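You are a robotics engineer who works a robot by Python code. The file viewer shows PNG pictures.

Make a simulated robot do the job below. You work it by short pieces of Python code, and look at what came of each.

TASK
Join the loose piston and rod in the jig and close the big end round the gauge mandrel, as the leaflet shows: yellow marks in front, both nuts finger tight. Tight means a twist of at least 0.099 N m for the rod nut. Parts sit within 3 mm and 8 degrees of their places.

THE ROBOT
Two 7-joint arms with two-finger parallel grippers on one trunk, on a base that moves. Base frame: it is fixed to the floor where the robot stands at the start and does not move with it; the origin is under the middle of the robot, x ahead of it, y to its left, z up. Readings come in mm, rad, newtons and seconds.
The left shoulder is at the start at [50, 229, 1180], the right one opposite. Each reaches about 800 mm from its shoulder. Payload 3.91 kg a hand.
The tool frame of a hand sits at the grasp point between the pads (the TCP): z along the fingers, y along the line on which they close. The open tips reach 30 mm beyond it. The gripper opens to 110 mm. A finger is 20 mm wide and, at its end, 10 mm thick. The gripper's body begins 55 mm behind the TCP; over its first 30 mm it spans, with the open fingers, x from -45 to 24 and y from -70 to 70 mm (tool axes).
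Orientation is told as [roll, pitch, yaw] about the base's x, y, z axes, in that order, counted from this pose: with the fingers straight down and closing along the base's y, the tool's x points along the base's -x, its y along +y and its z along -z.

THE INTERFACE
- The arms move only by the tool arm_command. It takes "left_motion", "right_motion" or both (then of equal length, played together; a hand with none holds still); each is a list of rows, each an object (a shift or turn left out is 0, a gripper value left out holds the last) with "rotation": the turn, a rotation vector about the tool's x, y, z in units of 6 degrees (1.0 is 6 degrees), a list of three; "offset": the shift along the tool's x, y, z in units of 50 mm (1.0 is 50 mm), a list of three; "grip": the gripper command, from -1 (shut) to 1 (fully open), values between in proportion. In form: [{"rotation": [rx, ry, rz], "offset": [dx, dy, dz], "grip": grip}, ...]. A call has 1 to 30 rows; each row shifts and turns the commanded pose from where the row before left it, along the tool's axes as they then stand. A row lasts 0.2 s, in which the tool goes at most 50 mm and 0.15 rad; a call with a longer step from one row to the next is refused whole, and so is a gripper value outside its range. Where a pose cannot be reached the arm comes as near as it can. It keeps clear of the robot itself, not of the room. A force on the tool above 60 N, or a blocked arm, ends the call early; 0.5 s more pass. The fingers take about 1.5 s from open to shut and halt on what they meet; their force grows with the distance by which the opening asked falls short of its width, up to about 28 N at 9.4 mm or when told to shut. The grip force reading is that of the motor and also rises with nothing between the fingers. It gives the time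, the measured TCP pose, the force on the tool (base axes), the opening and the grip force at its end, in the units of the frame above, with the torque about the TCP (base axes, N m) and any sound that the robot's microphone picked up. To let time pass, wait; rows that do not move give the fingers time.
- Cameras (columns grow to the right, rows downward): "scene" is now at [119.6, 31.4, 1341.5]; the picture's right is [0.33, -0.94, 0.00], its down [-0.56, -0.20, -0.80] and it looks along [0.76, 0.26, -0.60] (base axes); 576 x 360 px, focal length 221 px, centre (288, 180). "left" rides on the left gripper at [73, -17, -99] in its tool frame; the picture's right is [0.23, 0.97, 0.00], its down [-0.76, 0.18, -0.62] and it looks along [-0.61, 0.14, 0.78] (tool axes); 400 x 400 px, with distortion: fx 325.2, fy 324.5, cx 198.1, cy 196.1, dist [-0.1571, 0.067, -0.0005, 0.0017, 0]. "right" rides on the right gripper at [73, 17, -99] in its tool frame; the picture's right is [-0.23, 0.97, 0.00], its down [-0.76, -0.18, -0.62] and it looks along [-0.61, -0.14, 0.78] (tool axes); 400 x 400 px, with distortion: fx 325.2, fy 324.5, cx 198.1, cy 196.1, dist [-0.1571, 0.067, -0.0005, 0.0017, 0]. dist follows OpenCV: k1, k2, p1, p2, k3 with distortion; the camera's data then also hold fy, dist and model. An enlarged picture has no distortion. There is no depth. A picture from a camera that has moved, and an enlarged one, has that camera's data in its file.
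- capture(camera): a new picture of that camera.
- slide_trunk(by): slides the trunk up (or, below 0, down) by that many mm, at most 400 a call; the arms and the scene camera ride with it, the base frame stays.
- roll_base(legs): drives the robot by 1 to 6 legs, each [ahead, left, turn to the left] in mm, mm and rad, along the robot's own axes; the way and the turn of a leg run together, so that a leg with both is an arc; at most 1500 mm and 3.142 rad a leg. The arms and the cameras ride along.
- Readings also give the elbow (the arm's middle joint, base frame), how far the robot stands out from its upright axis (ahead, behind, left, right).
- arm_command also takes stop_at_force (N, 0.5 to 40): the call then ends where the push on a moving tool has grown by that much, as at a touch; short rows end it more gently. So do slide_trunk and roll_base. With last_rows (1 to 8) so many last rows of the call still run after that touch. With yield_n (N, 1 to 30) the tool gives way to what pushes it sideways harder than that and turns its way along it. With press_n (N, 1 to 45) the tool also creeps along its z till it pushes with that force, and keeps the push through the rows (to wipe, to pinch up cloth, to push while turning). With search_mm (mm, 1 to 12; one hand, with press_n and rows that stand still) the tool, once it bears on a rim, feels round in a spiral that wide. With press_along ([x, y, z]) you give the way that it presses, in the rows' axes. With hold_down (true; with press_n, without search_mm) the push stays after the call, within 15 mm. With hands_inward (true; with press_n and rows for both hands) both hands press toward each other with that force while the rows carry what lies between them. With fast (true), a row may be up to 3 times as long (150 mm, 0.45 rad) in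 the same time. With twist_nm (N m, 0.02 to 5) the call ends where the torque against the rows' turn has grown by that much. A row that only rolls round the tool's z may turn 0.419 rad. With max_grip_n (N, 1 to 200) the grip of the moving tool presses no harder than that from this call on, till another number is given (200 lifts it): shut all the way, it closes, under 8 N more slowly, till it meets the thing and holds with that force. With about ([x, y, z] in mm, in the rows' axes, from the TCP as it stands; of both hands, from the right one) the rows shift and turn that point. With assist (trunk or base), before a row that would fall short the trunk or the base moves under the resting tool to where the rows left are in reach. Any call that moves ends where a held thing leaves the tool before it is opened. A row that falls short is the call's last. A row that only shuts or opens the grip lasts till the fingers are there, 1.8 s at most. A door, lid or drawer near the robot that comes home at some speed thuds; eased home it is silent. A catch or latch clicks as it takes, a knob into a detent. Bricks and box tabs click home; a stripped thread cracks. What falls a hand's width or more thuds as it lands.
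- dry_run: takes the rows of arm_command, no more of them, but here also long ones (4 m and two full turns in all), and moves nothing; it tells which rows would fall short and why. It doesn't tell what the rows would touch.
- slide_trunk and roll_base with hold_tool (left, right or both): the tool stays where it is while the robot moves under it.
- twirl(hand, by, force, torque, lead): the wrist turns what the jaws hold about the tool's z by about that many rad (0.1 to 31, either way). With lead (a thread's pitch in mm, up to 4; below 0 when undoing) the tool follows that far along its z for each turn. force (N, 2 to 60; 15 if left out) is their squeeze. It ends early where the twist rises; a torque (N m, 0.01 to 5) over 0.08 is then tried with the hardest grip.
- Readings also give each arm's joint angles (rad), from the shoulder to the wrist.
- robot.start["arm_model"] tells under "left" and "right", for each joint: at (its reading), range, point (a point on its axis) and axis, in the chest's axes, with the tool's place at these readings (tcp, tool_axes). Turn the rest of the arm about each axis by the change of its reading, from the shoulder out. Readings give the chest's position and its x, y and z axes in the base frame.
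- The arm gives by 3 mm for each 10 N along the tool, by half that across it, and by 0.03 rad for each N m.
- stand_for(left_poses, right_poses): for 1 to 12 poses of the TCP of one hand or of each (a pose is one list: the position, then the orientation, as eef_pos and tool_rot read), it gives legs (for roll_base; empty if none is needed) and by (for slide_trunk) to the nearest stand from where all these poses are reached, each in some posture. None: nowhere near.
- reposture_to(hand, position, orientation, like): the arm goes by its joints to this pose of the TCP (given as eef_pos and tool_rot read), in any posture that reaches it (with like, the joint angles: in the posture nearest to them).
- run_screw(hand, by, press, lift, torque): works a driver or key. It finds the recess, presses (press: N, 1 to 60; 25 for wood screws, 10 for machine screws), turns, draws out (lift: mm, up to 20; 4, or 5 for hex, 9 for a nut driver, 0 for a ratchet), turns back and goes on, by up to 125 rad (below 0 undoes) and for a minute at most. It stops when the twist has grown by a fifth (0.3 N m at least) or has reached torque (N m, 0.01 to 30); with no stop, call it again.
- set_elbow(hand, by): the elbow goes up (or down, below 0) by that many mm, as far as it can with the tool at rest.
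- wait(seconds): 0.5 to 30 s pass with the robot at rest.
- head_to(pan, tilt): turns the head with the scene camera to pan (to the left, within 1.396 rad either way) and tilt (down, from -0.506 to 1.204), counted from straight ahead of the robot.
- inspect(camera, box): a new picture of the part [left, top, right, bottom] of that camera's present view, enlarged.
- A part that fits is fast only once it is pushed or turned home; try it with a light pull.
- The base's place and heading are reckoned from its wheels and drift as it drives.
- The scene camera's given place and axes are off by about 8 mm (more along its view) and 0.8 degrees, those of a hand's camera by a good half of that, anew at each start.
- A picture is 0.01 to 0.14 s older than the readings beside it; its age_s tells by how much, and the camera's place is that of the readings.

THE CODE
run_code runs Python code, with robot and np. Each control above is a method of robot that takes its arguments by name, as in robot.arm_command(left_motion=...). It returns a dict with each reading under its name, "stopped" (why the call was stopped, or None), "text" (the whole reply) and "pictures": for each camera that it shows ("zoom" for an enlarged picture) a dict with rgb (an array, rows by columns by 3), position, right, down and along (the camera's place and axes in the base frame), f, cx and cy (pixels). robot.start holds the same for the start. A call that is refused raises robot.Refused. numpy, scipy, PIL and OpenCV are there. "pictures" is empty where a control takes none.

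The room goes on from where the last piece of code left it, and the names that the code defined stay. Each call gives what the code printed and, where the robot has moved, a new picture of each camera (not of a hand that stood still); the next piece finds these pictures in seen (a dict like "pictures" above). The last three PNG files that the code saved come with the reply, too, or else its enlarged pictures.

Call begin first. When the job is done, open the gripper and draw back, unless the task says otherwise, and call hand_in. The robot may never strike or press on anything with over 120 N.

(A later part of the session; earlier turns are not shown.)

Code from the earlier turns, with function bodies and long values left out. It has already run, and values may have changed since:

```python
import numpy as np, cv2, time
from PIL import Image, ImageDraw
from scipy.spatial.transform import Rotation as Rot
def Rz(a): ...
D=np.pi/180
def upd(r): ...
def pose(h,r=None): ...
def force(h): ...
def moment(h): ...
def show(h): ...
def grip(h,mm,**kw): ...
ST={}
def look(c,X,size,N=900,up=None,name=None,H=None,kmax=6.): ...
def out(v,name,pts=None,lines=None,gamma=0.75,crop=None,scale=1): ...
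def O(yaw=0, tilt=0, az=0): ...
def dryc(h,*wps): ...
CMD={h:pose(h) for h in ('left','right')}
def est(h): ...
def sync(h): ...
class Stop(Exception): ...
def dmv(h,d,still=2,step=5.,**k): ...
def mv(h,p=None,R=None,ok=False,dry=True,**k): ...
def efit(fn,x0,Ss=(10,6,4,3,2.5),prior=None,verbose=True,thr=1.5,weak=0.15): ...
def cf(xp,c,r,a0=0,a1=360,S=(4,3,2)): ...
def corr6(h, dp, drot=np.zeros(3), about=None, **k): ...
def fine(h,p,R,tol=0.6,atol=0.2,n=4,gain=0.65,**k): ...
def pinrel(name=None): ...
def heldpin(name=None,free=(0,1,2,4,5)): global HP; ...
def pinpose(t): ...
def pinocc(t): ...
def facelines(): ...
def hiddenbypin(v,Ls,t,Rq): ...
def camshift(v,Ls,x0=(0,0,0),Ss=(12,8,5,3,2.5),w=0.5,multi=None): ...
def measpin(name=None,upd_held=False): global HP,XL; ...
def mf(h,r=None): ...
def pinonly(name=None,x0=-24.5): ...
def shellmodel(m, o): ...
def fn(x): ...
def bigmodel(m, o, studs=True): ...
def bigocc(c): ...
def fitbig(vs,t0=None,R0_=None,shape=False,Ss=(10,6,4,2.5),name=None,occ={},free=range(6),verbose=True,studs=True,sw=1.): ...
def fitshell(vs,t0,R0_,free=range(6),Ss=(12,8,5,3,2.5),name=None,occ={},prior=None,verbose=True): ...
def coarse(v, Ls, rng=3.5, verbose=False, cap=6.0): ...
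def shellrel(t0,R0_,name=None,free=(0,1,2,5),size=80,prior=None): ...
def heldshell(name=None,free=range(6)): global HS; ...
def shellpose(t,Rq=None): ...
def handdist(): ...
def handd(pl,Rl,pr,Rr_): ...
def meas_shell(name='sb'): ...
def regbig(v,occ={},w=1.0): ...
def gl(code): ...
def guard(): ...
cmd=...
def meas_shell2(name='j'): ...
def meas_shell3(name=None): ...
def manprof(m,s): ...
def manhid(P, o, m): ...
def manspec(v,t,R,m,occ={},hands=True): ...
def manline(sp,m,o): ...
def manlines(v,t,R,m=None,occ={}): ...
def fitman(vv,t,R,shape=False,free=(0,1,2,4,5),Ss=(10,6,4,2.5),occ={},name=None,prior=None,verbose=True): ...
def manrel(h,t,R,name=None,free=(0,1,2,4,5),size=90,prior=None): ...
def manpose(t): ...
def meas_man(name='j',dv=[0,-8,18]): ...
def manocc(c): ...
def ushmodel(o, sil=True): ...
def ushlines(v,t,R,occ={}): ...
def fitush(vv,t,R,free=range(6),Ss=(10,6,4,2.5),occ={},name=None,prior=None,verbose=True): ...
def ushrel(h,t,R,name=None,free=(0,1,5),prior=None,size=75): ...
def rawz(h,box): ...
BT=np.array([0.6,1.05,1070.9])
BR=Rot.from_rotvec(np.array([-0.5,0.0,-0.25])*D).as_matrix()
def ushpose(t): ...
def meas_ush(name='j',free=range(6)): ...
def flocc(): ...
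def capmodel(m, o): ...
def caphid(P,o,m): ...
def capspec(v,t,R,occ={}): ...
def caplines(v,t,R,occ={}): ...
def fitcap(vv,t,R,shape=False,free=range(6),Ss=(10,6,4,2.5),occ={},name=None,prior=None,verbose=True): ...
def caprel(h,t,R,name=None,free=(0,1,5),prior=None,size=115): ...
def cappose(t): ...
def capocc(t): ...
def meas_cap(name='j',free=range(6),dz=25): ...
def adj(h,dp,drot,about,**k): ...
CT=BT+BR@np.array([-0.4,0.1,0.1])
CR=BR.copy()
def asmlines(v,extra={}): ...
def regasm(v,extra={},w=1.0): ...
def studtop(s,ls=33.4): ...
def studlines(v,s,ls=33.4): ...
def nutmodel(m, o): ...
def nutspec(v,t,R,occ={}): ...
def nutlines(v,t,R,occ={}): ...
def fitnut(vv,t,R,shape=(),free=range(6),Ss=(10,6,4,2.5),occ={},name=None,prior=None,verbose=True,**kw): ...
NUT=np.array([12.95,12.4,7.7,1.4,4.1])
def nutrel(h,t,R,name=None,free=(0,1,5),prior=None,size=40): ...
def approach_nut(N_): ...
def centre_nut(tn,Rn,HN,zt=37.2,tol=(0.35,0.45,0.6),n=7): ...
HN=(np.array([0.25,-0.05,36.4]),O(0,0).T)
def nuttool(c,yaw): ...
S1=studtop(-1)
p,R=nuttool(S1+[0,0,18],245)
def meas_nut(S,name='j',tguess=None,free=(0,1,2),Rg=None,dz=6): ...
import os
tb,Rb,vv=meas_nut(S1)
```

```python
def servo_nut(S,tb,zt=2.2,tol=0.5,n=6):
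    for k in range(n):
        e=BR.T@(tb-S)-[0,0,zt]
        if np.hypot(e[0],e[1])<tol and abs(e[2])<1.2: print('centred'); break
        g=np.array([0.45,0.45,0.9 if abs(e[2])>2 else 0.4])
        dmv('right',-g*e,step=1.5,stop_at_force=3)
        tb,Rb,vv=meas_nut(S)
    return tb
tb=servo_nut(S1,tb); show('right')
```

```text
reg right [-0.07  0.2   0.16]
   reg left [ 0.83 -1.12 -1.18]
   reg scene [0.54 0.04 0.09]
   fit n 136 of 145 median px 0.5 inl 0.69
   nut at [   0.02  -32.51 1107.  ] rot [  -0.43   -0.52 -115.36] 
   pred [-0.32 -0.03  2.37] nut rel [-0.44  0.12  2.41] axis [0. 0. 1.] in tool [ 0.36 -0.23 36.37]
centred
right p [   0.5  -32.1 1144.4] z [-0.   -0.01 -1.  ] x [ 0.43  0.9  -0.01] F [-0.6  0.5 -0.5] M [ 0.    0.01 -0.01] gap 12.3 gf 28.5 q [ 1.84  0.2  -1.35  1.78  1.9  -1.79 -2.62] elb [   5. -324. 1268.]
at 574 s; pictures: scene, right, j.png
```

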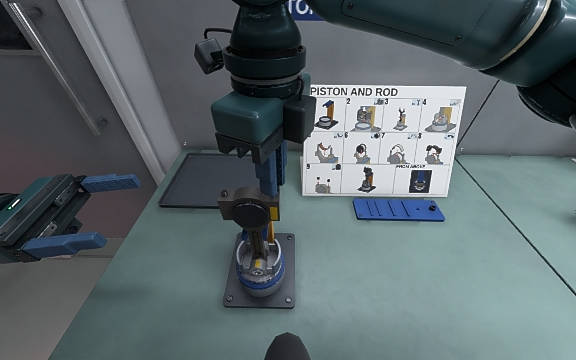

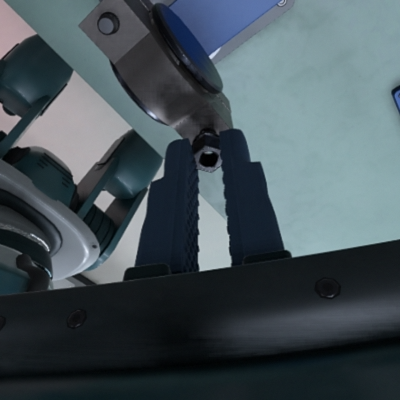

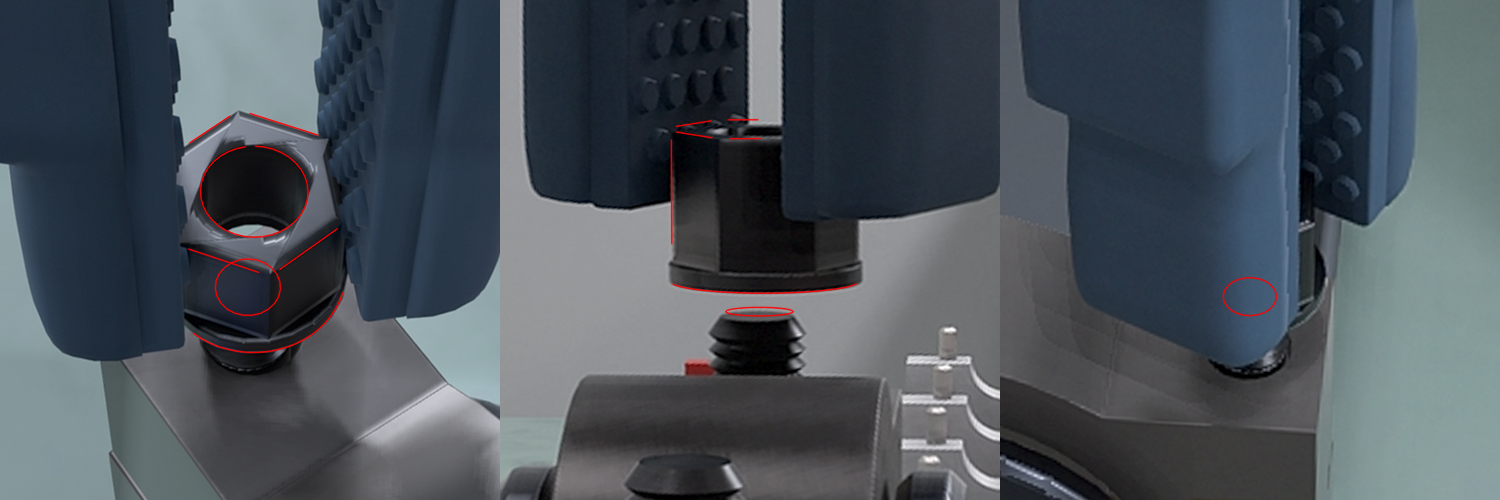

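```python
r=dmv('right',[0.1,0,-7],step=0.7,stop_at_force=3,ok=True)
upd(robot.wait(seconds=0.5)); show('right')
print(r['text'][:600])
tb,Rb,vv=meas_nut(S1,dz=3)
```

```text
right p [   0.7  -31.8 1140.3] z [-0.   -0.01 -1.  ] x [ 0.43  0.9  -0.01] F [-1.1 -0.3  2.1] M [-0.03  0.03  0.02] gap 12.3 gf 28.3 q [ 1.83  0.2  -1.35  1.78  1.88 -1.78 -2.62] elb [   5. -324. 1264.]
time_s: 577.0
left_eef_pos: [542.2, 609.2, 1090.5]
left_tool_rot: [3.115, 1.487, -1.228]
left_wrist_force: [0.0, -0.3, 0.6]
left_mean force: [0.66, 0.03, -0.38]
left_moment: [-0.01, 0.01, 0.02]
left_finger_gap: 89.8
left_finger_force: 0.0
left_joint angles: [1.77, 1.677, -2.117, 2.066, 0.059, 1.114, -1.943]
left_elbow: [190.9, 807.1, 1169.0]
right_eef_pos: [628.4, 393.2, 1140.3]
right_tool_rot: [0.003, -0.009, -1.744]
right_wrist_force: [-0.1, -0.5, 2.8]
right_mean force: [-0.22, 0.08, 2.71]
right_moment: [0.02, 0.03, -0.02]
right_finger_gap: 12.3
right_finger_force: 28.6
right_joint angles: [
   reg right [-0.05  0.37 -1.6 ]
   reg left [ 0.78 -1.44 -1.38]
   reg scene [ 0.77  0.28 -0.22]
   fit n 150 of 160 median px 0.45 inl 0.71
   nut at [   0.93  -32.5  1102.15] rot [  -0.35   -0.5  -115.29] 
   pred [ 0.37 -0.51 -1.12] nut rel [ 0.47  0.18 -2.44] axis [0. 0. 1.] in tool [ 0.9  -0.24 37.72]
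at 578 s; pictures: scene, right, j.png
```

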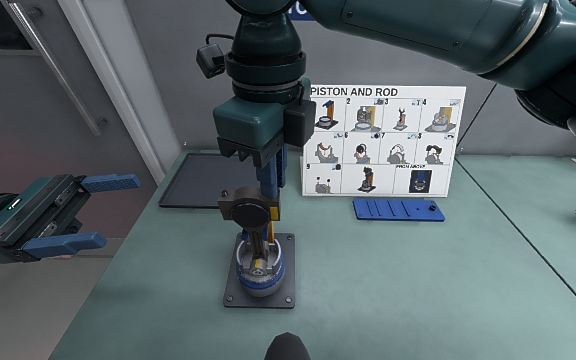

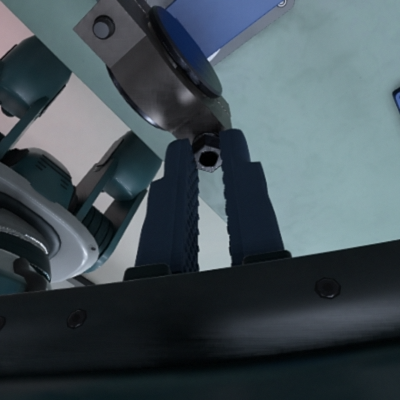

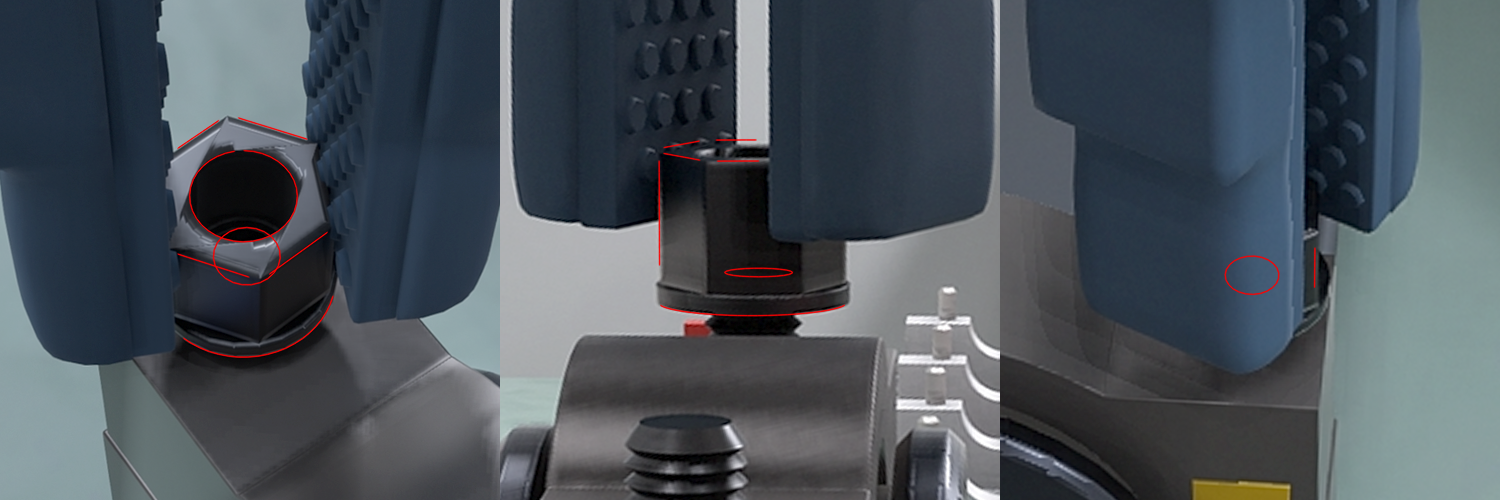

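```python
def turn(h,deg,lead=1.25,n=None,**k):
    n=n or int(np.ceil(abs(deg)/12)); rows=[{'rotation':[0,0,deg/n/6],'offset':[0,0,lead*deg/360/n/50]} for _ in range(n)]+[{'offset':[0,0,0]}]*2
    p0,Ra=CMD[h]
    r=cmd(h,rows,**k)
    if r['stopped']: print('STOPPED',r['stopped']); sync(h)
    else: CMD[h]=(p0+Ra[:,2]*lead*deg/360,Ra@Rz(deg*D))
    print([l for l in r['text'].split('\n') if not l.startswith(('left_','right_','time_s','trunk','robot x','stands','chest','head','left j'))])
    show(h); return r
print(CMD['right'][0])
r=turn('right',155,twist_nm=0.15)
print(CMD['right'][0], (CMD['right'][1].T@pose('right')[1]).round(3))
tb,Rb,vv=meas_nut(S1,dz=3,tguess=S1+[0.3,0,-2.9])
```

```text
[   0.71  -32.69 1136.75]
["right joints allow a turn about the tool's z of: [3.491, -3.142]"]
right p [  -1.3  -33.  1139.4] z [ 0.   -0.01 -1.  ] x [-0.   -1.    0.01] F [-0.5  0.4  5.7] M [ 0.01 -0.01 -0.01] gap 12.3 gf 28.5 q [ 2.12  0.22 -1.66  1.79  2.1  -1.51 -0.04] elb [ -32. -331. 1342.]
[   0.71  -32.7  1136.21] [[ 1.  0. -0.]
 [-0.  1. -0.]
 [ 0.  0.  1.]]
   reg right [ 1.27  1.66 -1.01]
   reg left [ 0.47 -0.51 -1.42]
   reg scene [ 0.78  0.95 -0.15]
   fit n 145 of 159 median px 0.38 inl 0.81
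   nut at [   0.61  -33.15 1101.29] rot [-0.42  0.22 89.71] 
   pred [-1.14 -1.78 -2.63] nut rel [ 0.16 -0.46 -3.31] axis [-0. -0.  1.] in tool [-1.05 -1.34 37.06]
at 581 s; pictures: scene, right, j.png
```

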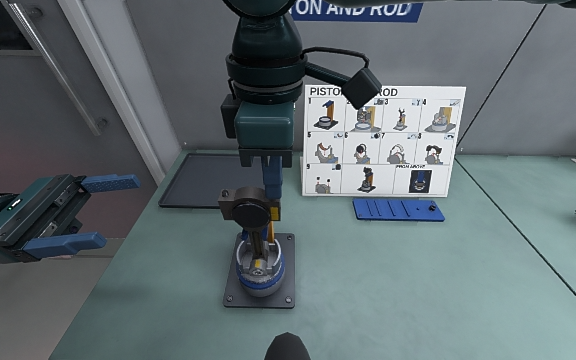

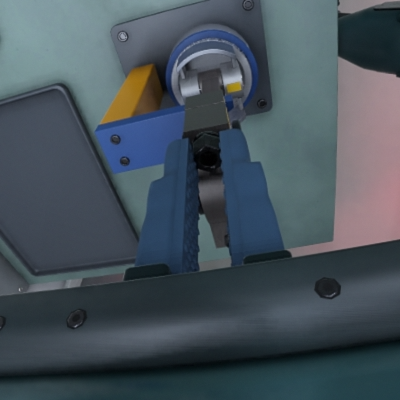

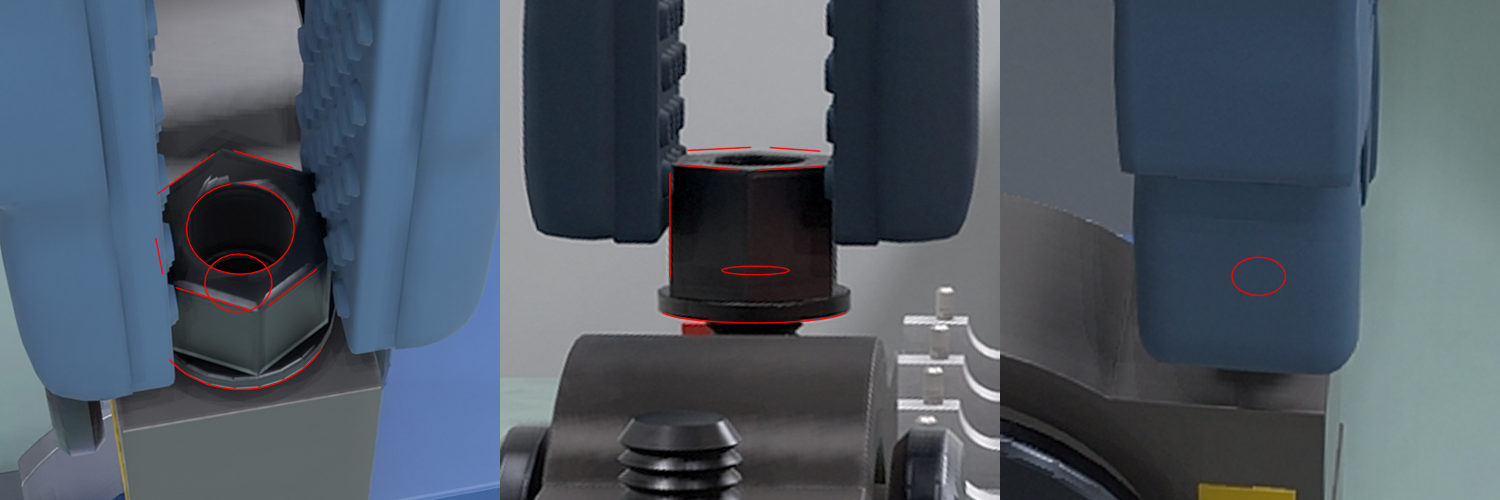

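```python
r=turn('right',150,lead=0.6,twist_nm=0.15)
tb,Rb,vv=meas_nut(S1,dz=3,tguess=S1+[0.2,-0.3,-3.8])
```

```text
["right joints allow a turn about the tool's z of: [0.873, -5.76]"]
right p [   0.9  -32.2 1139.5] z [ 0.   -0.01 -1.  ] x [-0.5   0.87 -0.01] F [0.1 0.1 2.5] M [-0.01  0.02 -0.02] gap 12.3 gf 28.0 q [ 2.49  0.12 -2.04  1.78  2.46 -1.22  2.33] elb [ -97. -299. 1423.]
   reg right [-0.17 -0.13 -0.45]
   reg left [ 0.43 -1.71 -1.32]
   reg scene [ 0.57  0.14 -0.19]
   fit n 143 of 150 median px 0.54 inl 0.78
   nut at [   0.35  -32.52 1101.14] rot [ -0.29  -0.32 -60.27] 
   pred [ 0.12  0.15 -3.07] nut rel [-0.1   0.17 -3.45] axis [-0. -0.  1.] in tool [ 0.36 -0.24 36.78]
at 584 s; pictures: scene, right, j.png
```

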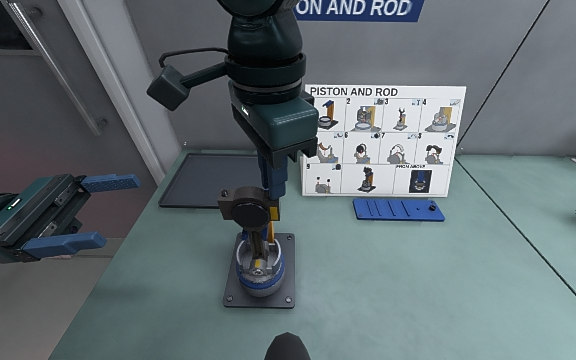

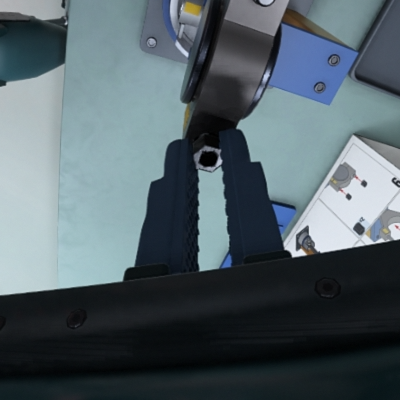

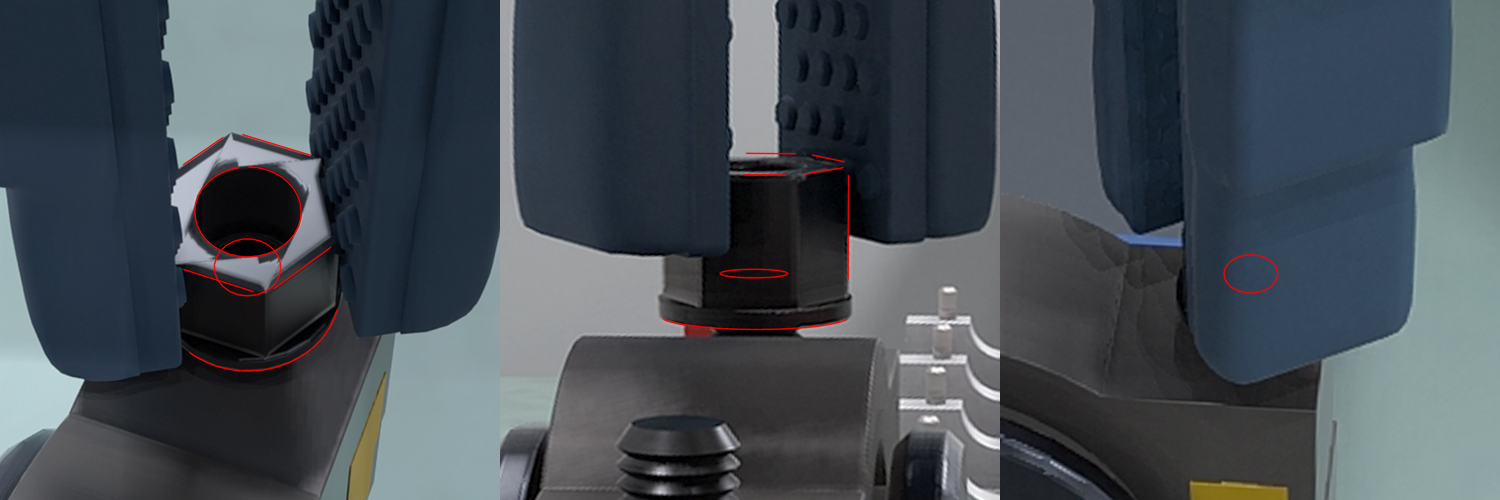

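```python
dmv('right',[0,0,3.2],step=1)
upd(robot.wait(seconds=0.5)); show('right')
grip('right',25)
dmv('right',[0,0,1.0],step=1)
print(est('right')[0])
r=turn('right',-300,lead=0,n=15,stop_at_force=4)
tb,Rb,vv=meas_nut(S1,dz=3,tguess=S1+[0,0,-3.45],free=(0,1,2,5))
```

```text
right p [   0.5  -32.5 1138.9] z [ 0.   -0.01 -1.  ] x [-0.5   0.87 -0.01] F [ 0.6  1.3 -6.1] M [0.04 0.01 0.03] gap 12.3 gf 28.2 q [ 2.49  0.12 -2.04  1.79  2.46 -1.22  2.33] elb [ -94. -302. 1419.]
right gap 25.3 gf 0.0 F [ 0.2 -0.1 -0.5]
[   0.34  -32.63 1141.66]
["right joints allow a turn about the tool's z of: [6.109, -0.524]"]
right p [  -0.2  -30.8 1141.3] z [ 0.   -0.01 -1.  ] x [ 0.5   0.87 -0.01] F [-0.3 -0.6 -0.5] M [ 0.03  0.   -0.02] gap 25.3 gf 0.1 q [ 1.83  0.2  -1.35  1.78  1.88 -1.78 -2.53] elb [   2. -321. 1268.]
   reg right [-0.01 -0.68 -0.02]
   reg left [ 0.42 -2.31 -1.08]
   reg scene [ 0.61 -0.61  0.04]
   fit n 236 of 251 median px 0.49 inl 0.68
   nut at [   0.55  -32.67 1101.12] rot [  -0.15   -0.49 -119.54] 
   pred [-0.18  0.68 -0.19] nut rel [ 0.1   0.01 -3.48] axis [-0. -0.  1.] in tool [-0.19  0.53 39.69]
at 591 s; pictures: scene, right, j.png
```

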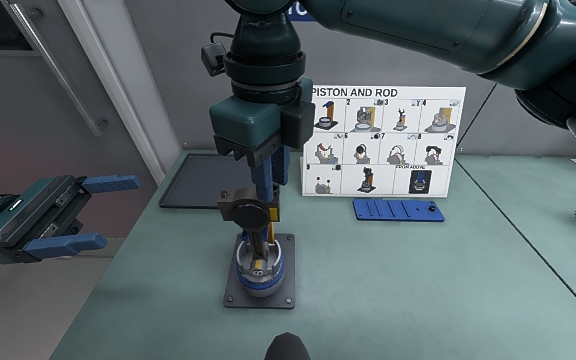

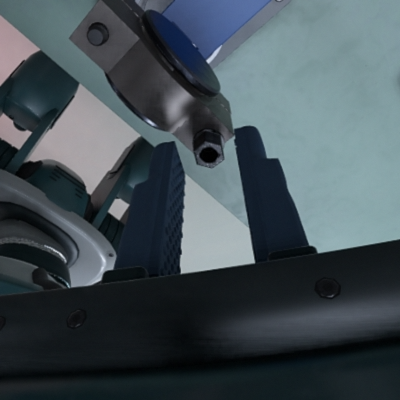

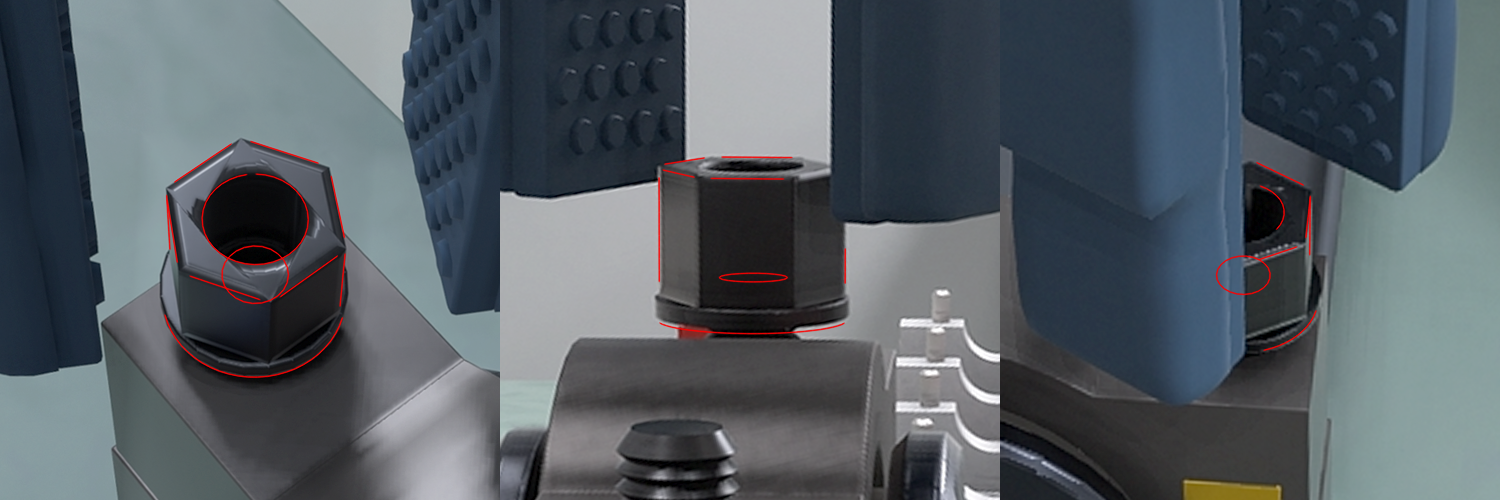

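```python
def recentre(S,tb,Rb,zt=37.3,tol=(0.8,0.8,0.7),n=4):
    for k in range(n):
        p,R=est('right'); e=R.T@(tb-p)-[0,0,zt]
        if np.all(abs(e)<tol): break
        g=np.array([0.5,0.5,0.8 if abs(e[2])>1.8 else 0.5])
        dmv('right',R@(g*e),step=1,stop_at_force=3)
        tb,Rb,vv=meas_nut(S,dz=3,tguess=tb,Rg=Rb,free=(0,1,2,5))
    return tb,Rb
def stroke(S,tb,Rb,deg=300):
    tb,Rb=recentre(S,tb,Rb)
    grip('right',0); upd(robot.wait(seconds=0.5)); show('right')
    r=turn('right',deg,twist_nm=0.12)
    if r['stopped']: raise Stop('twist')
    grip('right',25)
    turn('right',-deg,lead=0,n=15,stop_at_force=4)
    return meas_nut(S,dz=3,tguess=tb-[0,0,1.25*deg/360],Rg=Rb,free=(0,1,2,5))[:2]
tb,Rb=stroke(S1,tb,Rb)
```

```text
reg right [-0.69 -0.65  0.56]
   reg left [ 0.59 -2.35 -1.05]
   reg scene [ 0.54 -0.75  0.06]
   fit n 231 of 249 median px 0.49 inl 0.67
   nut at [   0.49  -32.71 1101.07] rot [  -0.15   -0.49 -119.73] 
   pred [ 1.41 -0.46 -2.84] nut rel [ 0.04 -0.02 -3.53] axis [-0. -0.  1.] in tool [-0.08 -1.44 37.07]
   reg right [ 0.02 -0.77 -0.13]
   reg left [ 0.58 -2.42 -1.06]
   reg scene [ 0.55 -0.72  0.  ]
   fit n 228 of 253 median px 0.45 inl 0.67
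   nut at [   0.48  -32.7  1101.07] rot [  -0.15   -0.49 -119.68] 
   pred [-0.33 -0.34 -2.12] nut rel [ 0.03 -0.02 -3.52] axis [-0. -0.  1.] in tool [ 0.68  0.1  37.8 ]
right gap 12.5 gf 28.4 F [ 0.4  0.8 -0.5]
right p [  -0.4  -32.  1139.4] z [ 0.   -0.01 -1.  ] x [ 0.5   0.86 -0.  ] F [-0.1  0.9  0.4] M [ 0.01  0.03 -0.01] gap 12.5 gf 27.4 q [ 1.83  0.2  -1.35  1.79  1.88 -1.78 -2.53] elb [   5. -324. 1266.]
["right joints allow a turn about the tool's z of: [0.873, -5.76]"]
right p [  -0.3  -31.8 1139.6] z [-0.   -0.01 -1.  ] x [-0.5   0.87 -0.01] F [ 0.4 -0.5  0.2] M [-0.03 -0.03 -0.01] gap 12.5 gf 28.2 q [ 2.49  0.12 -2.04  1.78  2.47 -1.22  2.32] elb [ -98. -295. 1419.]
right gap 25.1 gf 0.0 F [-0.1 -0.2  0.2]
["right joints allow a turn about the tool's z of: [6.109, -0.524]"]
right p [   1.   -32.  1139.6] z [ 0.   -0.01 -1.  ] x [ 0.5   0.87 -0.  ] F [-0.1  0.  -0.4] M [0.01 0.01 0.02] gap 25.1 gf 0.0 q [ 1.83  0.2  -1.35  1.78  1.89 -1.78 -2.54] elb [   4. -322. 1265.]
   reg right [-0.28 -1.01 -0.54]
   reg left [ 0.91 -1.5  -0.97]
   reg scene [ 0.36 -0.85  0.33]
   fit n 223 of 257 median px 0.53 inl 0.67
   nut at [   0.27  -32.61 1100.12] rot [  -0.14   -0.49 -119.15] 
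   pred [ 0.19  0.78 -1.96] nut rel [-0.18  0.09 -4.47] axis [-0. -0.  1.] in tool [-0.56 -0.01 38.91]
at 605 s; pictures: scene, j.png
```

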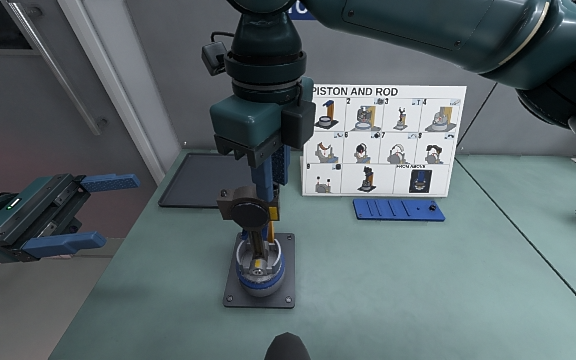

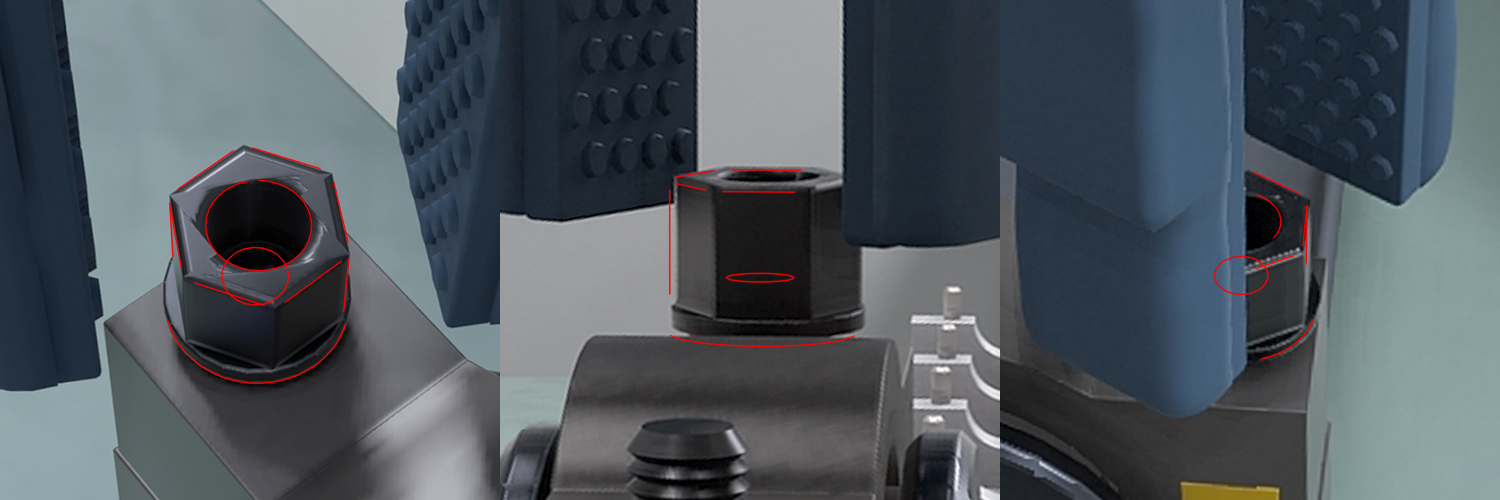

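```python
BIAS={'left':np.array([0.75,-1.05,-1.25]),'scene':np.array([0.62,0,-0.1]),'right':np.zeros(3)}
def fitasm(big,ex={},name=None):
    global BT,BR,CT,CR,S1,S2
    for v in big: v['position']=v['position']+BIAS[v['cam']]
    ws=np.array([{'left':0.3,'scene':0.3,'right':1.0}[v['cam']] for v in big])
    tot=np.zeros((len(big),3))
    for it in range(2):
        Ls=[asmlines(v,ex) for v in big]; c=BT+[0,0,15]
        def fn(x):
            dR=Rot.from_rotvec(x[3:6]/60).as_matrix(); return [(v,(L-c)@dR.T+c+x[:3]-x[6+3*i:9+3*i]) for i,(v,LL) in enumerate(zip(big,Ls)) for L in LL]
        x=efit(fn,np.zeros(6+3*len(big)),(12,8,5,3,2.5) if it==0 else (4,2.5),prior=lambda x:((x[6:].reshape(-1,3)+tot)/ws[:,None]).ravel(),verbose=it==1)
        dR=Rot.from_rotvec(x[3:6]/60).as_matrix()
        BT=dR@(BT-c)+c+x[:3]; CT=dR@(CT-c)+c+x[:3]; BR=dR@BR; CR=dR@CR
        for i,v in enumerate(big): v['position']=v['position']+x[6+3*i:9+3*i]; tot[i]+=x[6+3*i:9+3*i]
    S1=studtop(-1); S2=studtop(1)
    print('   big end',BT,'rot',Rot.from_matrix(BR).as_rotvec()/D,'cam shifts',tot.round(1).tolist())
    if name:
        ims=[]
        for v in big: out(v,'_t',lines=asmlines(v,ex)+studlines(v,1)[:1]+studlines(v,-1)[:1]); ims.append(np.array(Image.open('_t.png').resize((600,600),Image.LANCZOS)))
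        os.remove('_t.png'); Image.fromarray(np.hstack(ims)).save(name+'.png')
NUTZ={}
def meas_nut2(s,zg,Rg=None,name='j',free=(0,1,2,5),asm=None,held=False):
    S=studtop(s); p,R=est('right'); ta=p+R@HN[0] if held else S+BR@np.array([0,0,zg]); Ra=R@HN[1] if Rg is None else Rg
    ex={'nut':('cyl',ta[0],ta[1],7,ta[2],ta[2]+12)}
    for k,z in NUTZ.items():
        if k!=s: c=studtop(k); ex['nut%d'%k]=('cyl',c[0],c[1],7,c[2]+z,c[2]+z+12)
    big=[look('right',BT+[0,0,15],120,N=800),look('left',BT+[0,0,20],90,N=800),look('scene',BT+[0,0,20],110,N=800)]
    vv=[look('right',S+[0,0,2],40,N=500),look('left',S+[0,0,2],40,N=500),look('scene',S+[0,0,2],50,N=500)]
    P0=[b_['position'].copy() for b_ in big]; fitasm(big,ex,asm)
    for b_,v_,p0_ in zip(big,vv,P0): v_['position']=v_['position']+(b_['position']-p0_)
    S=studtop(s)
    if not held: ta=S+BR@np.array([0,0,zg])
    occ=dict(capocc(BT)); occ['arch']=(BT+[-10.5,-8,25],BT+[10.5,8,32]); occ.update({k:v for k,v in ex.items() if k!='nut'})
    if held: ta=ta+coarse(vv[1],nutlines(vv[1],ta,Ra,occ),rng=2.5)
    tb,Rb,_=fitnut(vv,ta,Ra,free=free,Ss=(12,8,5,3,2.5),occ=occ,verbose=False)
    ims=[]
    for i,v_ in enumerate(vv):
        out(v_,'_t',lines=nutlines(v_,tb,Rb,occ)+studlines(v_,s)[:1]); ims.append(np.array(Image.open('_t.png')))
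    os.remove('_t.png')
    if name: Image.fromarray(np.hstack(ims)).save(name+'.png')
    e=BR.T@(tb-S); Rt=R.T@Rb
    print('   nut rel',e,'in tool',R.T@(tb-p),'flats vs fingers',round((np.degrees(np.arctan2(Rt[1,0],Rt[0,0]))+30)%60-30,1)); return tb,Rb,e[2]
tb,Rb,zn=meas_nut2(-1,-4.3,Rb,asm='asm')
```

```text
fit n 889 of 979 median px 0.34 inl 0.85
   big end [   0.26    1.72 1071.07] rot [-1.06 -0.02 -0.68] cam shifts [[-0.4, -0.1, 0.0], [0.1, -0.1, -0.1], [-0.1, 0.1, 0.1]]
   nut rel [ 0.17 -0.09 -4.71] in tool [-0.03 -0.61 38.64] flats vs fingers -0.5
at 605 s; pictures: asm.png, j.png
```

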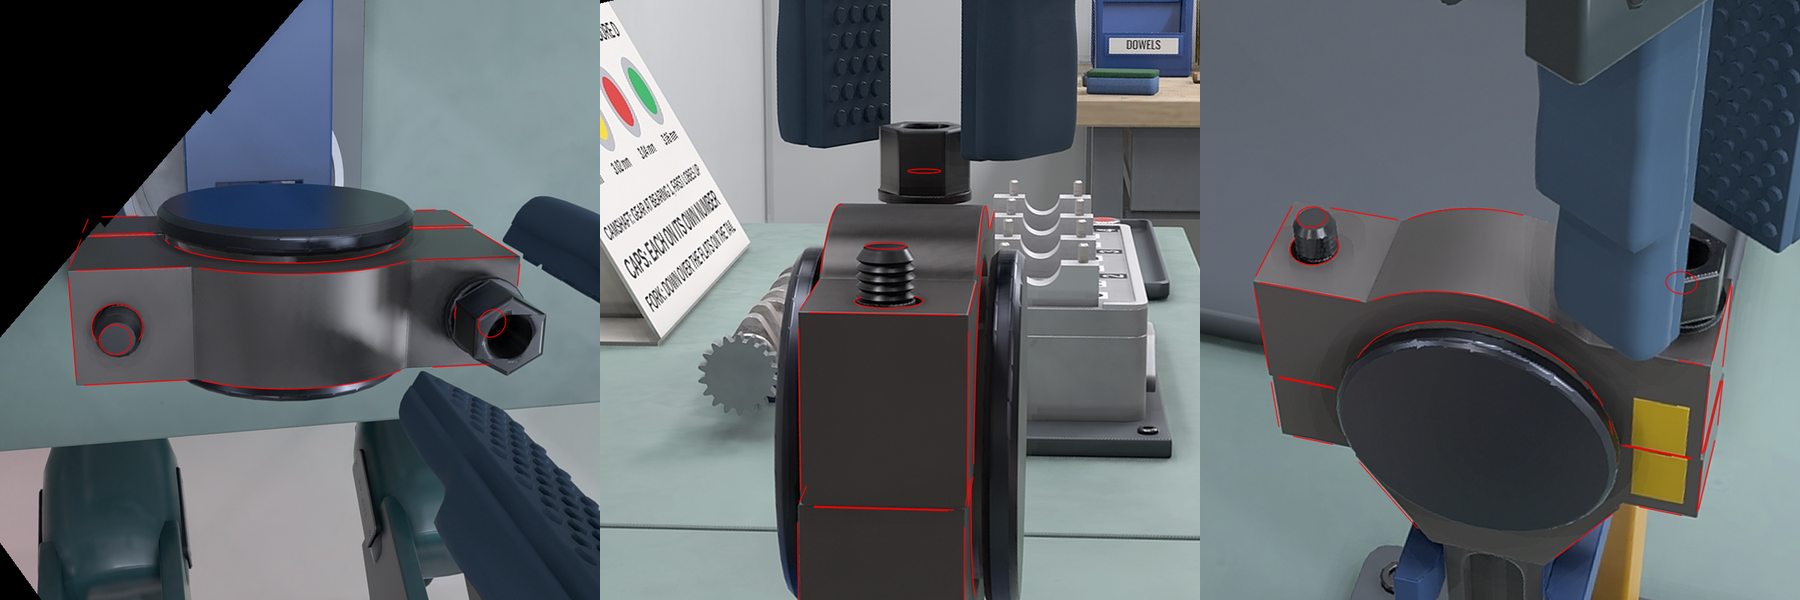

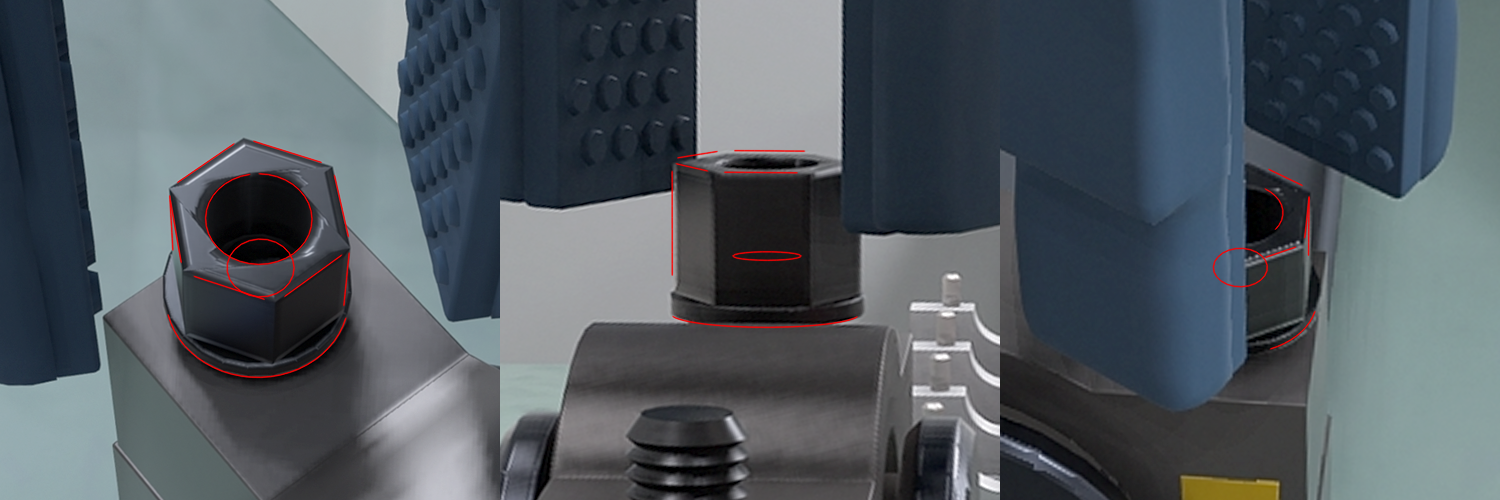

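```python
NUT[1]=12.1
def recentre(s,tb,Rb,zn,zt=37.2,tol=(0.9,0.9,0.7),n=4):
    for k in range(n):
        p,R=est('right'); e=R.T@(tb-p)-[0,0,zt]
        if np.all(abs(e)<tol): break
        g=np.array([0.5,0.5,0.8 if abs(e[2])>1.8 else 0.55])
        dmv('right',R@(g*e),step=1,stop_at_force=3)
        tb,Rb,zn=meas_nut2(s,zn,Rb,name=None)
    return tb,Rb,zn
def stroke(s,tb,Rb,zn,deg=300):
    tb,Rb,zn=recentre(s,tb,Rb,zn)
    grip('right',0); upd(robot.wait(seconds=0.5))
    r=turn('right',deg,twist_nm=0.12)
    if r['stopped']: raise Stop('twist')
    grip('right',25)
    r=turn('right',-deg,lead=0,n=15,stop_at_force=4)
    if r['stopped']: raise Stop('touch')
    return meas_nut2(s,zn-1.25*deg/360,Rb)
tb,Rb,zn=stroke(-1,tb,Rb,zn)
tb,Rb,zn=stroke(-1,tb,Rb,zn)
```

```text
fit n 866 of 964 median px 0.33 inl 0.85
   big end [   0.28    1.74 1071.05] rot [-1.1   0.04 -0.69] cam shifts [[0.0, -0.5, 0.3], [-0.0, -0.1, -0.1], [0.0, 0.1, 0.0]]
   nut rel [ 0.05 -0.29 -4.8 ] in tool [ 0.75 -0.25 37.52] flats vs fingers -0.3
right gap 12.4 gf 28.0 F [-0.2  0.4  0.3]
["right joints allow a turn about the tool's z of: [0.873, -5.76]"]
right p [  -0.6  -31.8 1137.9] z [ 0.   -0.01 -1.  ] x [-0.5   0.87 -0.01] F [ 1.3 -1.3 -1.4] M [-0.06 -0.04  0.  ] gap 12.3 gf 28.0 q [ 2.49  0.12 -2.04  1.79  2.46 -1.22  2.33] elb [ -96. -301. 1418.]
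right gap 24.9 gf 0.0 F [ 0.4 -0.8 -0.5]
["right joints allow a turn about the tool's z of: [6.109, -0.524]"]
right p [  -0.7  -30.8 1139.7] z [ 0. -0. -1.] x [ 0.5   0.86 -0.  ] F [-0.1  0.8  0.4] M [ 0.01 -0.    0.  ] gap 24.9 gf 0.0 q [ 1.83  0.2  -1.35  1.79  1.88 -1.78 -2.53] elb [   3. -321. 1260.]
   fit n 871 of 960 median px 0.33 inl 0.86
   big end [   0.35    1.69 1071.05] rot [-1.23  0.04 -0.86] cam shifts [[-0.2, -0.0, 0.0], [0.1, -0.1, -0.0], [-0.1, 0.1, 0.0]]
   nut rel [ 0.01 -0.16 -5.69] in tool [-0.12 -0.4  39.22] flats vs fingers 0.8
   fit n 872 of 966 median px 0.34 inl 0.85
   big end [   0.36    1.76 1070.97] rot [-1.16 -0.01 -0.8 ] cam shifts [[-0.0, -0.4, 0.2], [0.0, -0.1, -0.1], [-0.0, 0.2, 0.1]]
   nut rel [ 0.01 -0.17 -5.81] in tool [ 0.73 -0.79 37.91] flats vs fingers -0.1
   fit n 870 of 965 median px 0.34 inl 0.85
   big end [   0.34    1.81 1070.99] rot [-1.16 -0.01 -0.81] cam shifts [[-0.1, -0.4, 0.3], [0.1, -0.1, -0.1], [-0.1, 0.1, 0.0]]
   nut rel [ 0.01 -0.14 -5.81] in tool [ 0.71 -0.73 37.89] flats vs fingers 0.4
right gap 12.1 gf 28.1 F [-0.9  0.4  0. ]
["right joints allow a turn about the tool's z of: [0.873, -5.76]"]
right p [  -1.   -31.8 1136.3] z [-0.   -0.01 -1.  ] x [-0.49  0.87 -0.01] F [ 0.3 -1.1  0.8] M [-0.01 -0.02 -0.02] gap 12.0 gf 27.9 q [ 2.48  0.12 -2.04  1.79  2.46 -1.22  2.33] elb [ -95. -300. 1419.]
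right gap 25.2 gf 0.1 F [-0.2 -0.3 -0.2]
["right joints allow a turn about the tool's z of: [6.109, -0.524]"]
right p [  -1.8  -31.8 1137.4] z [ 0.01 -0.   -1.  ] x [0.5  0.87 0.  ] F [-0.3 -0.6 -0.6] M [-0.02 -0.   -0.02] gap 25.2 gf 0.1 q [ 1.83  0.2  -1.36  1.79  1.88 -1.77 -2.53] elb [   6. -327. 1261.]
   fit n 866 of 955 median px 0.33 inl 0.84
   big end [   0.38    1.64 1070.99] rot [-1.17  0.05 -0.89] cam shifts [[0.6, 0.7, 0.2], [-0.1, -0.1, -0.1], [-0.0, 0.1, 0.1]]
   nut rel [-0.04 -0.25 -6.91] in tool [ 1.06  0.24 38.17] flats vs fingers 0.3
at 631 s; pictures: scene, j.png
```

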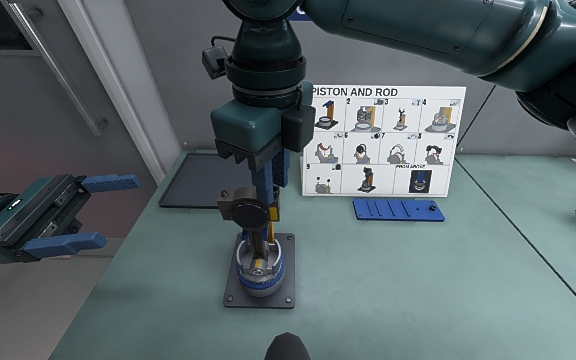

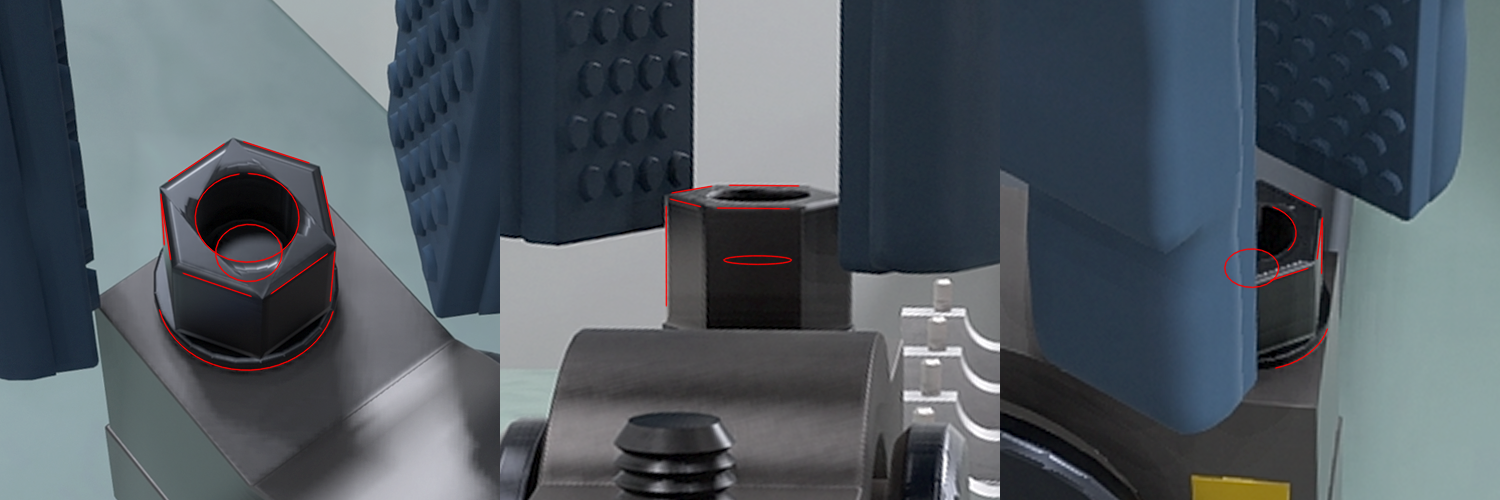

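```python
tb,Rb,zn=recentre(-1,tb,Rb,zn,zt=37.0)
grip('right',0)
def twist(h='right',n=6):
    M=[]
    for _ in range(n):
        upd(robot.wait(seconds=0.5)); M.append(moment(h))
    M=np.array(M); print('   torque',M.mean(0).round(3),'+-',(M[:,2].std()/np.sqrt(n)).round(3),'F',force(h),'gap',ST[h+'_finger_gap']); return M[:,2].mean()
def yawnow(h='right'):
    R=pose(h)[1]; return np.degrees(np.arctan2(-R[1,0],-R[0,0]))
M0=twist()
for k in range(4):
    r=turn('right',75,n=25,twist_nm=0.12); print('yaw',yawnow())
    if r['stopped']: break
twist()
```

```text
fit n 857 of 944 median px 0.35 inl 0.84
   big end [   0.31    1.73 1071.06] rot [-1.16  0.02 -0.91] cam shifts [[-0.3, -0.0, -1.0], [0.1, -0.1, 0.0], [-0.1, 0.1, 0.1]]
   nut rel [-0.01 -0.22 -6.88] in tool [-0.08 -0.2  38.15] flats vs fingers 0.1
   fit n 871 of 947 median px 0.36 inl 0.85
   big end [   0.41    1.69 1070.99] rot [-1.2   0.03 -0.92] cam shifts [[-0.7, 0.3, 0.5], [0.0, -0.1, -0.1], [0.0, 0.1, 0.0]]
   nut rel [-0.04 -0.21 -6.81] in tool [-1.31 -1.1  36.42] flats vs fingers 0.2
   fit n 852 of 931 median px 0.37 inl 0.86
   big end [   0.36    1.76 1071.04] rot [-1.19  0.05 -0.91] cam shifts [[0.6, -0.7, -0.4], [-0.1, -0.1, -0.1], [0.0, 0.2, 0.1]]
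   nut rel [ 0.04 -0.22 -6.69] in tool [-0.99  1.48 37.3 ] flats vs fingers 0.1
   fit n 878 of 954 median px 0.34 inl 0.85
   big end [   0.39    1.73 1071.01] rot [-1.18  0.06 -0.89] cam shifts [[0.2, -0.4, -0.2], [-0.0, -0.1, -0.0], [0.0, 0.1, 0.1]]
   nut rel [-0.03 -0.22 -6.9 ] in tool [-0.26 -0.67 37.27] flats vs fingers 0.0
right gap 12.4 gf 27.7 F [-0.3  0.1 -0.3]
   torque [-0.01 -0.03  0.02] +- 0.004 F [-1.34  0.78 -0.2 ] gap 12.4
["right joints allow a turn about the tool's z of: [4.887, -1.745]"]
right p [  -0.3  -32.1 1136.8] z [ 0.   -0.01 -1.  ] x [ 0.96 -0.26  0.01] F [-0.8  1.  -3.3] M [0.   0.04 0.01] gap 12.4 gf 28.3 q [ 1.97  0.22 -1.5   1.79  1.98 -1.64 -1.27] elb [  -6. -329. 1300.]
yaw 164.89891961424976
["right joints allow a turn about the tool's z of: [3.491, -3.142]"]
right p [  -1.9  -31.4 1136.6] z [ 0.01 -0.01 -1.  ] x [-0.   -1.    0.01] F [1.9 1.1 1.1] M [ 0.01 -0.07  0.  ] gap 12.4 gf 27.9 q [ 2.13  0.22 -1.67  1.8   2.11 -1.49 -0.03] elb [ -29. -330. 1343.]
yaw 89.88812691232123
["right joints allow a turn about the tool's z of: [2.269, -4.363]"]
right p [  -0.5  -31.  1136. ] z [-0.   -0.01 -1.  ] x [-0.97 -0.25  0.  ] F [-0.1 -1.1 -1.4] M [-0.02  0.03  0.05] gap 12.4 gf 27.5 q [ 2.33  0.18 -1.87  1.79  2.28 -1.33  1.16] elb [ -64. -317. 1386.]
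yaw 14.716064191157221
   > stopped in row 12 (right hand): the torque grew by the amount asked; the commanded pose is now the measured one
STOPPED stopped in row 12 (right hand): the torque grew by the amount asked; the commanded pose is now the measured one
STOPPED stopped in row 12 (right hand): the torque grew by the amount asked; the commanded pose is now the measured one
["right joints allow a turn about the tool's z of: [1.745, -4.887]", 'stopped in row 12 (right hand): the torque grew by the amount asked; the commanded pose is now the measured one']
right p [  -0.3  -31.2 1136.1] z [-0. -0. -1.] x [-0.96  0.26 -0.  ] F [-0.2  1.  -0.7] M [ 0.01 -0.03  0.  ] gap 12.4 gf 28.0 q [ 2.42  0.15 -1.97  1.79  2.38 -1.26  1.6 ] elb [ -82. -308. 1406.]
yaw -15.249628494184833
   torque [ 0.07 -0.01 -0.  ] +- 0.009 F [ 0.59  0.25 -0.4 ] gap 12.4
at 664 s; pictures: scene, right, 4594_zoom.png, 4596_zoom.png, 4598_zoom.png
```

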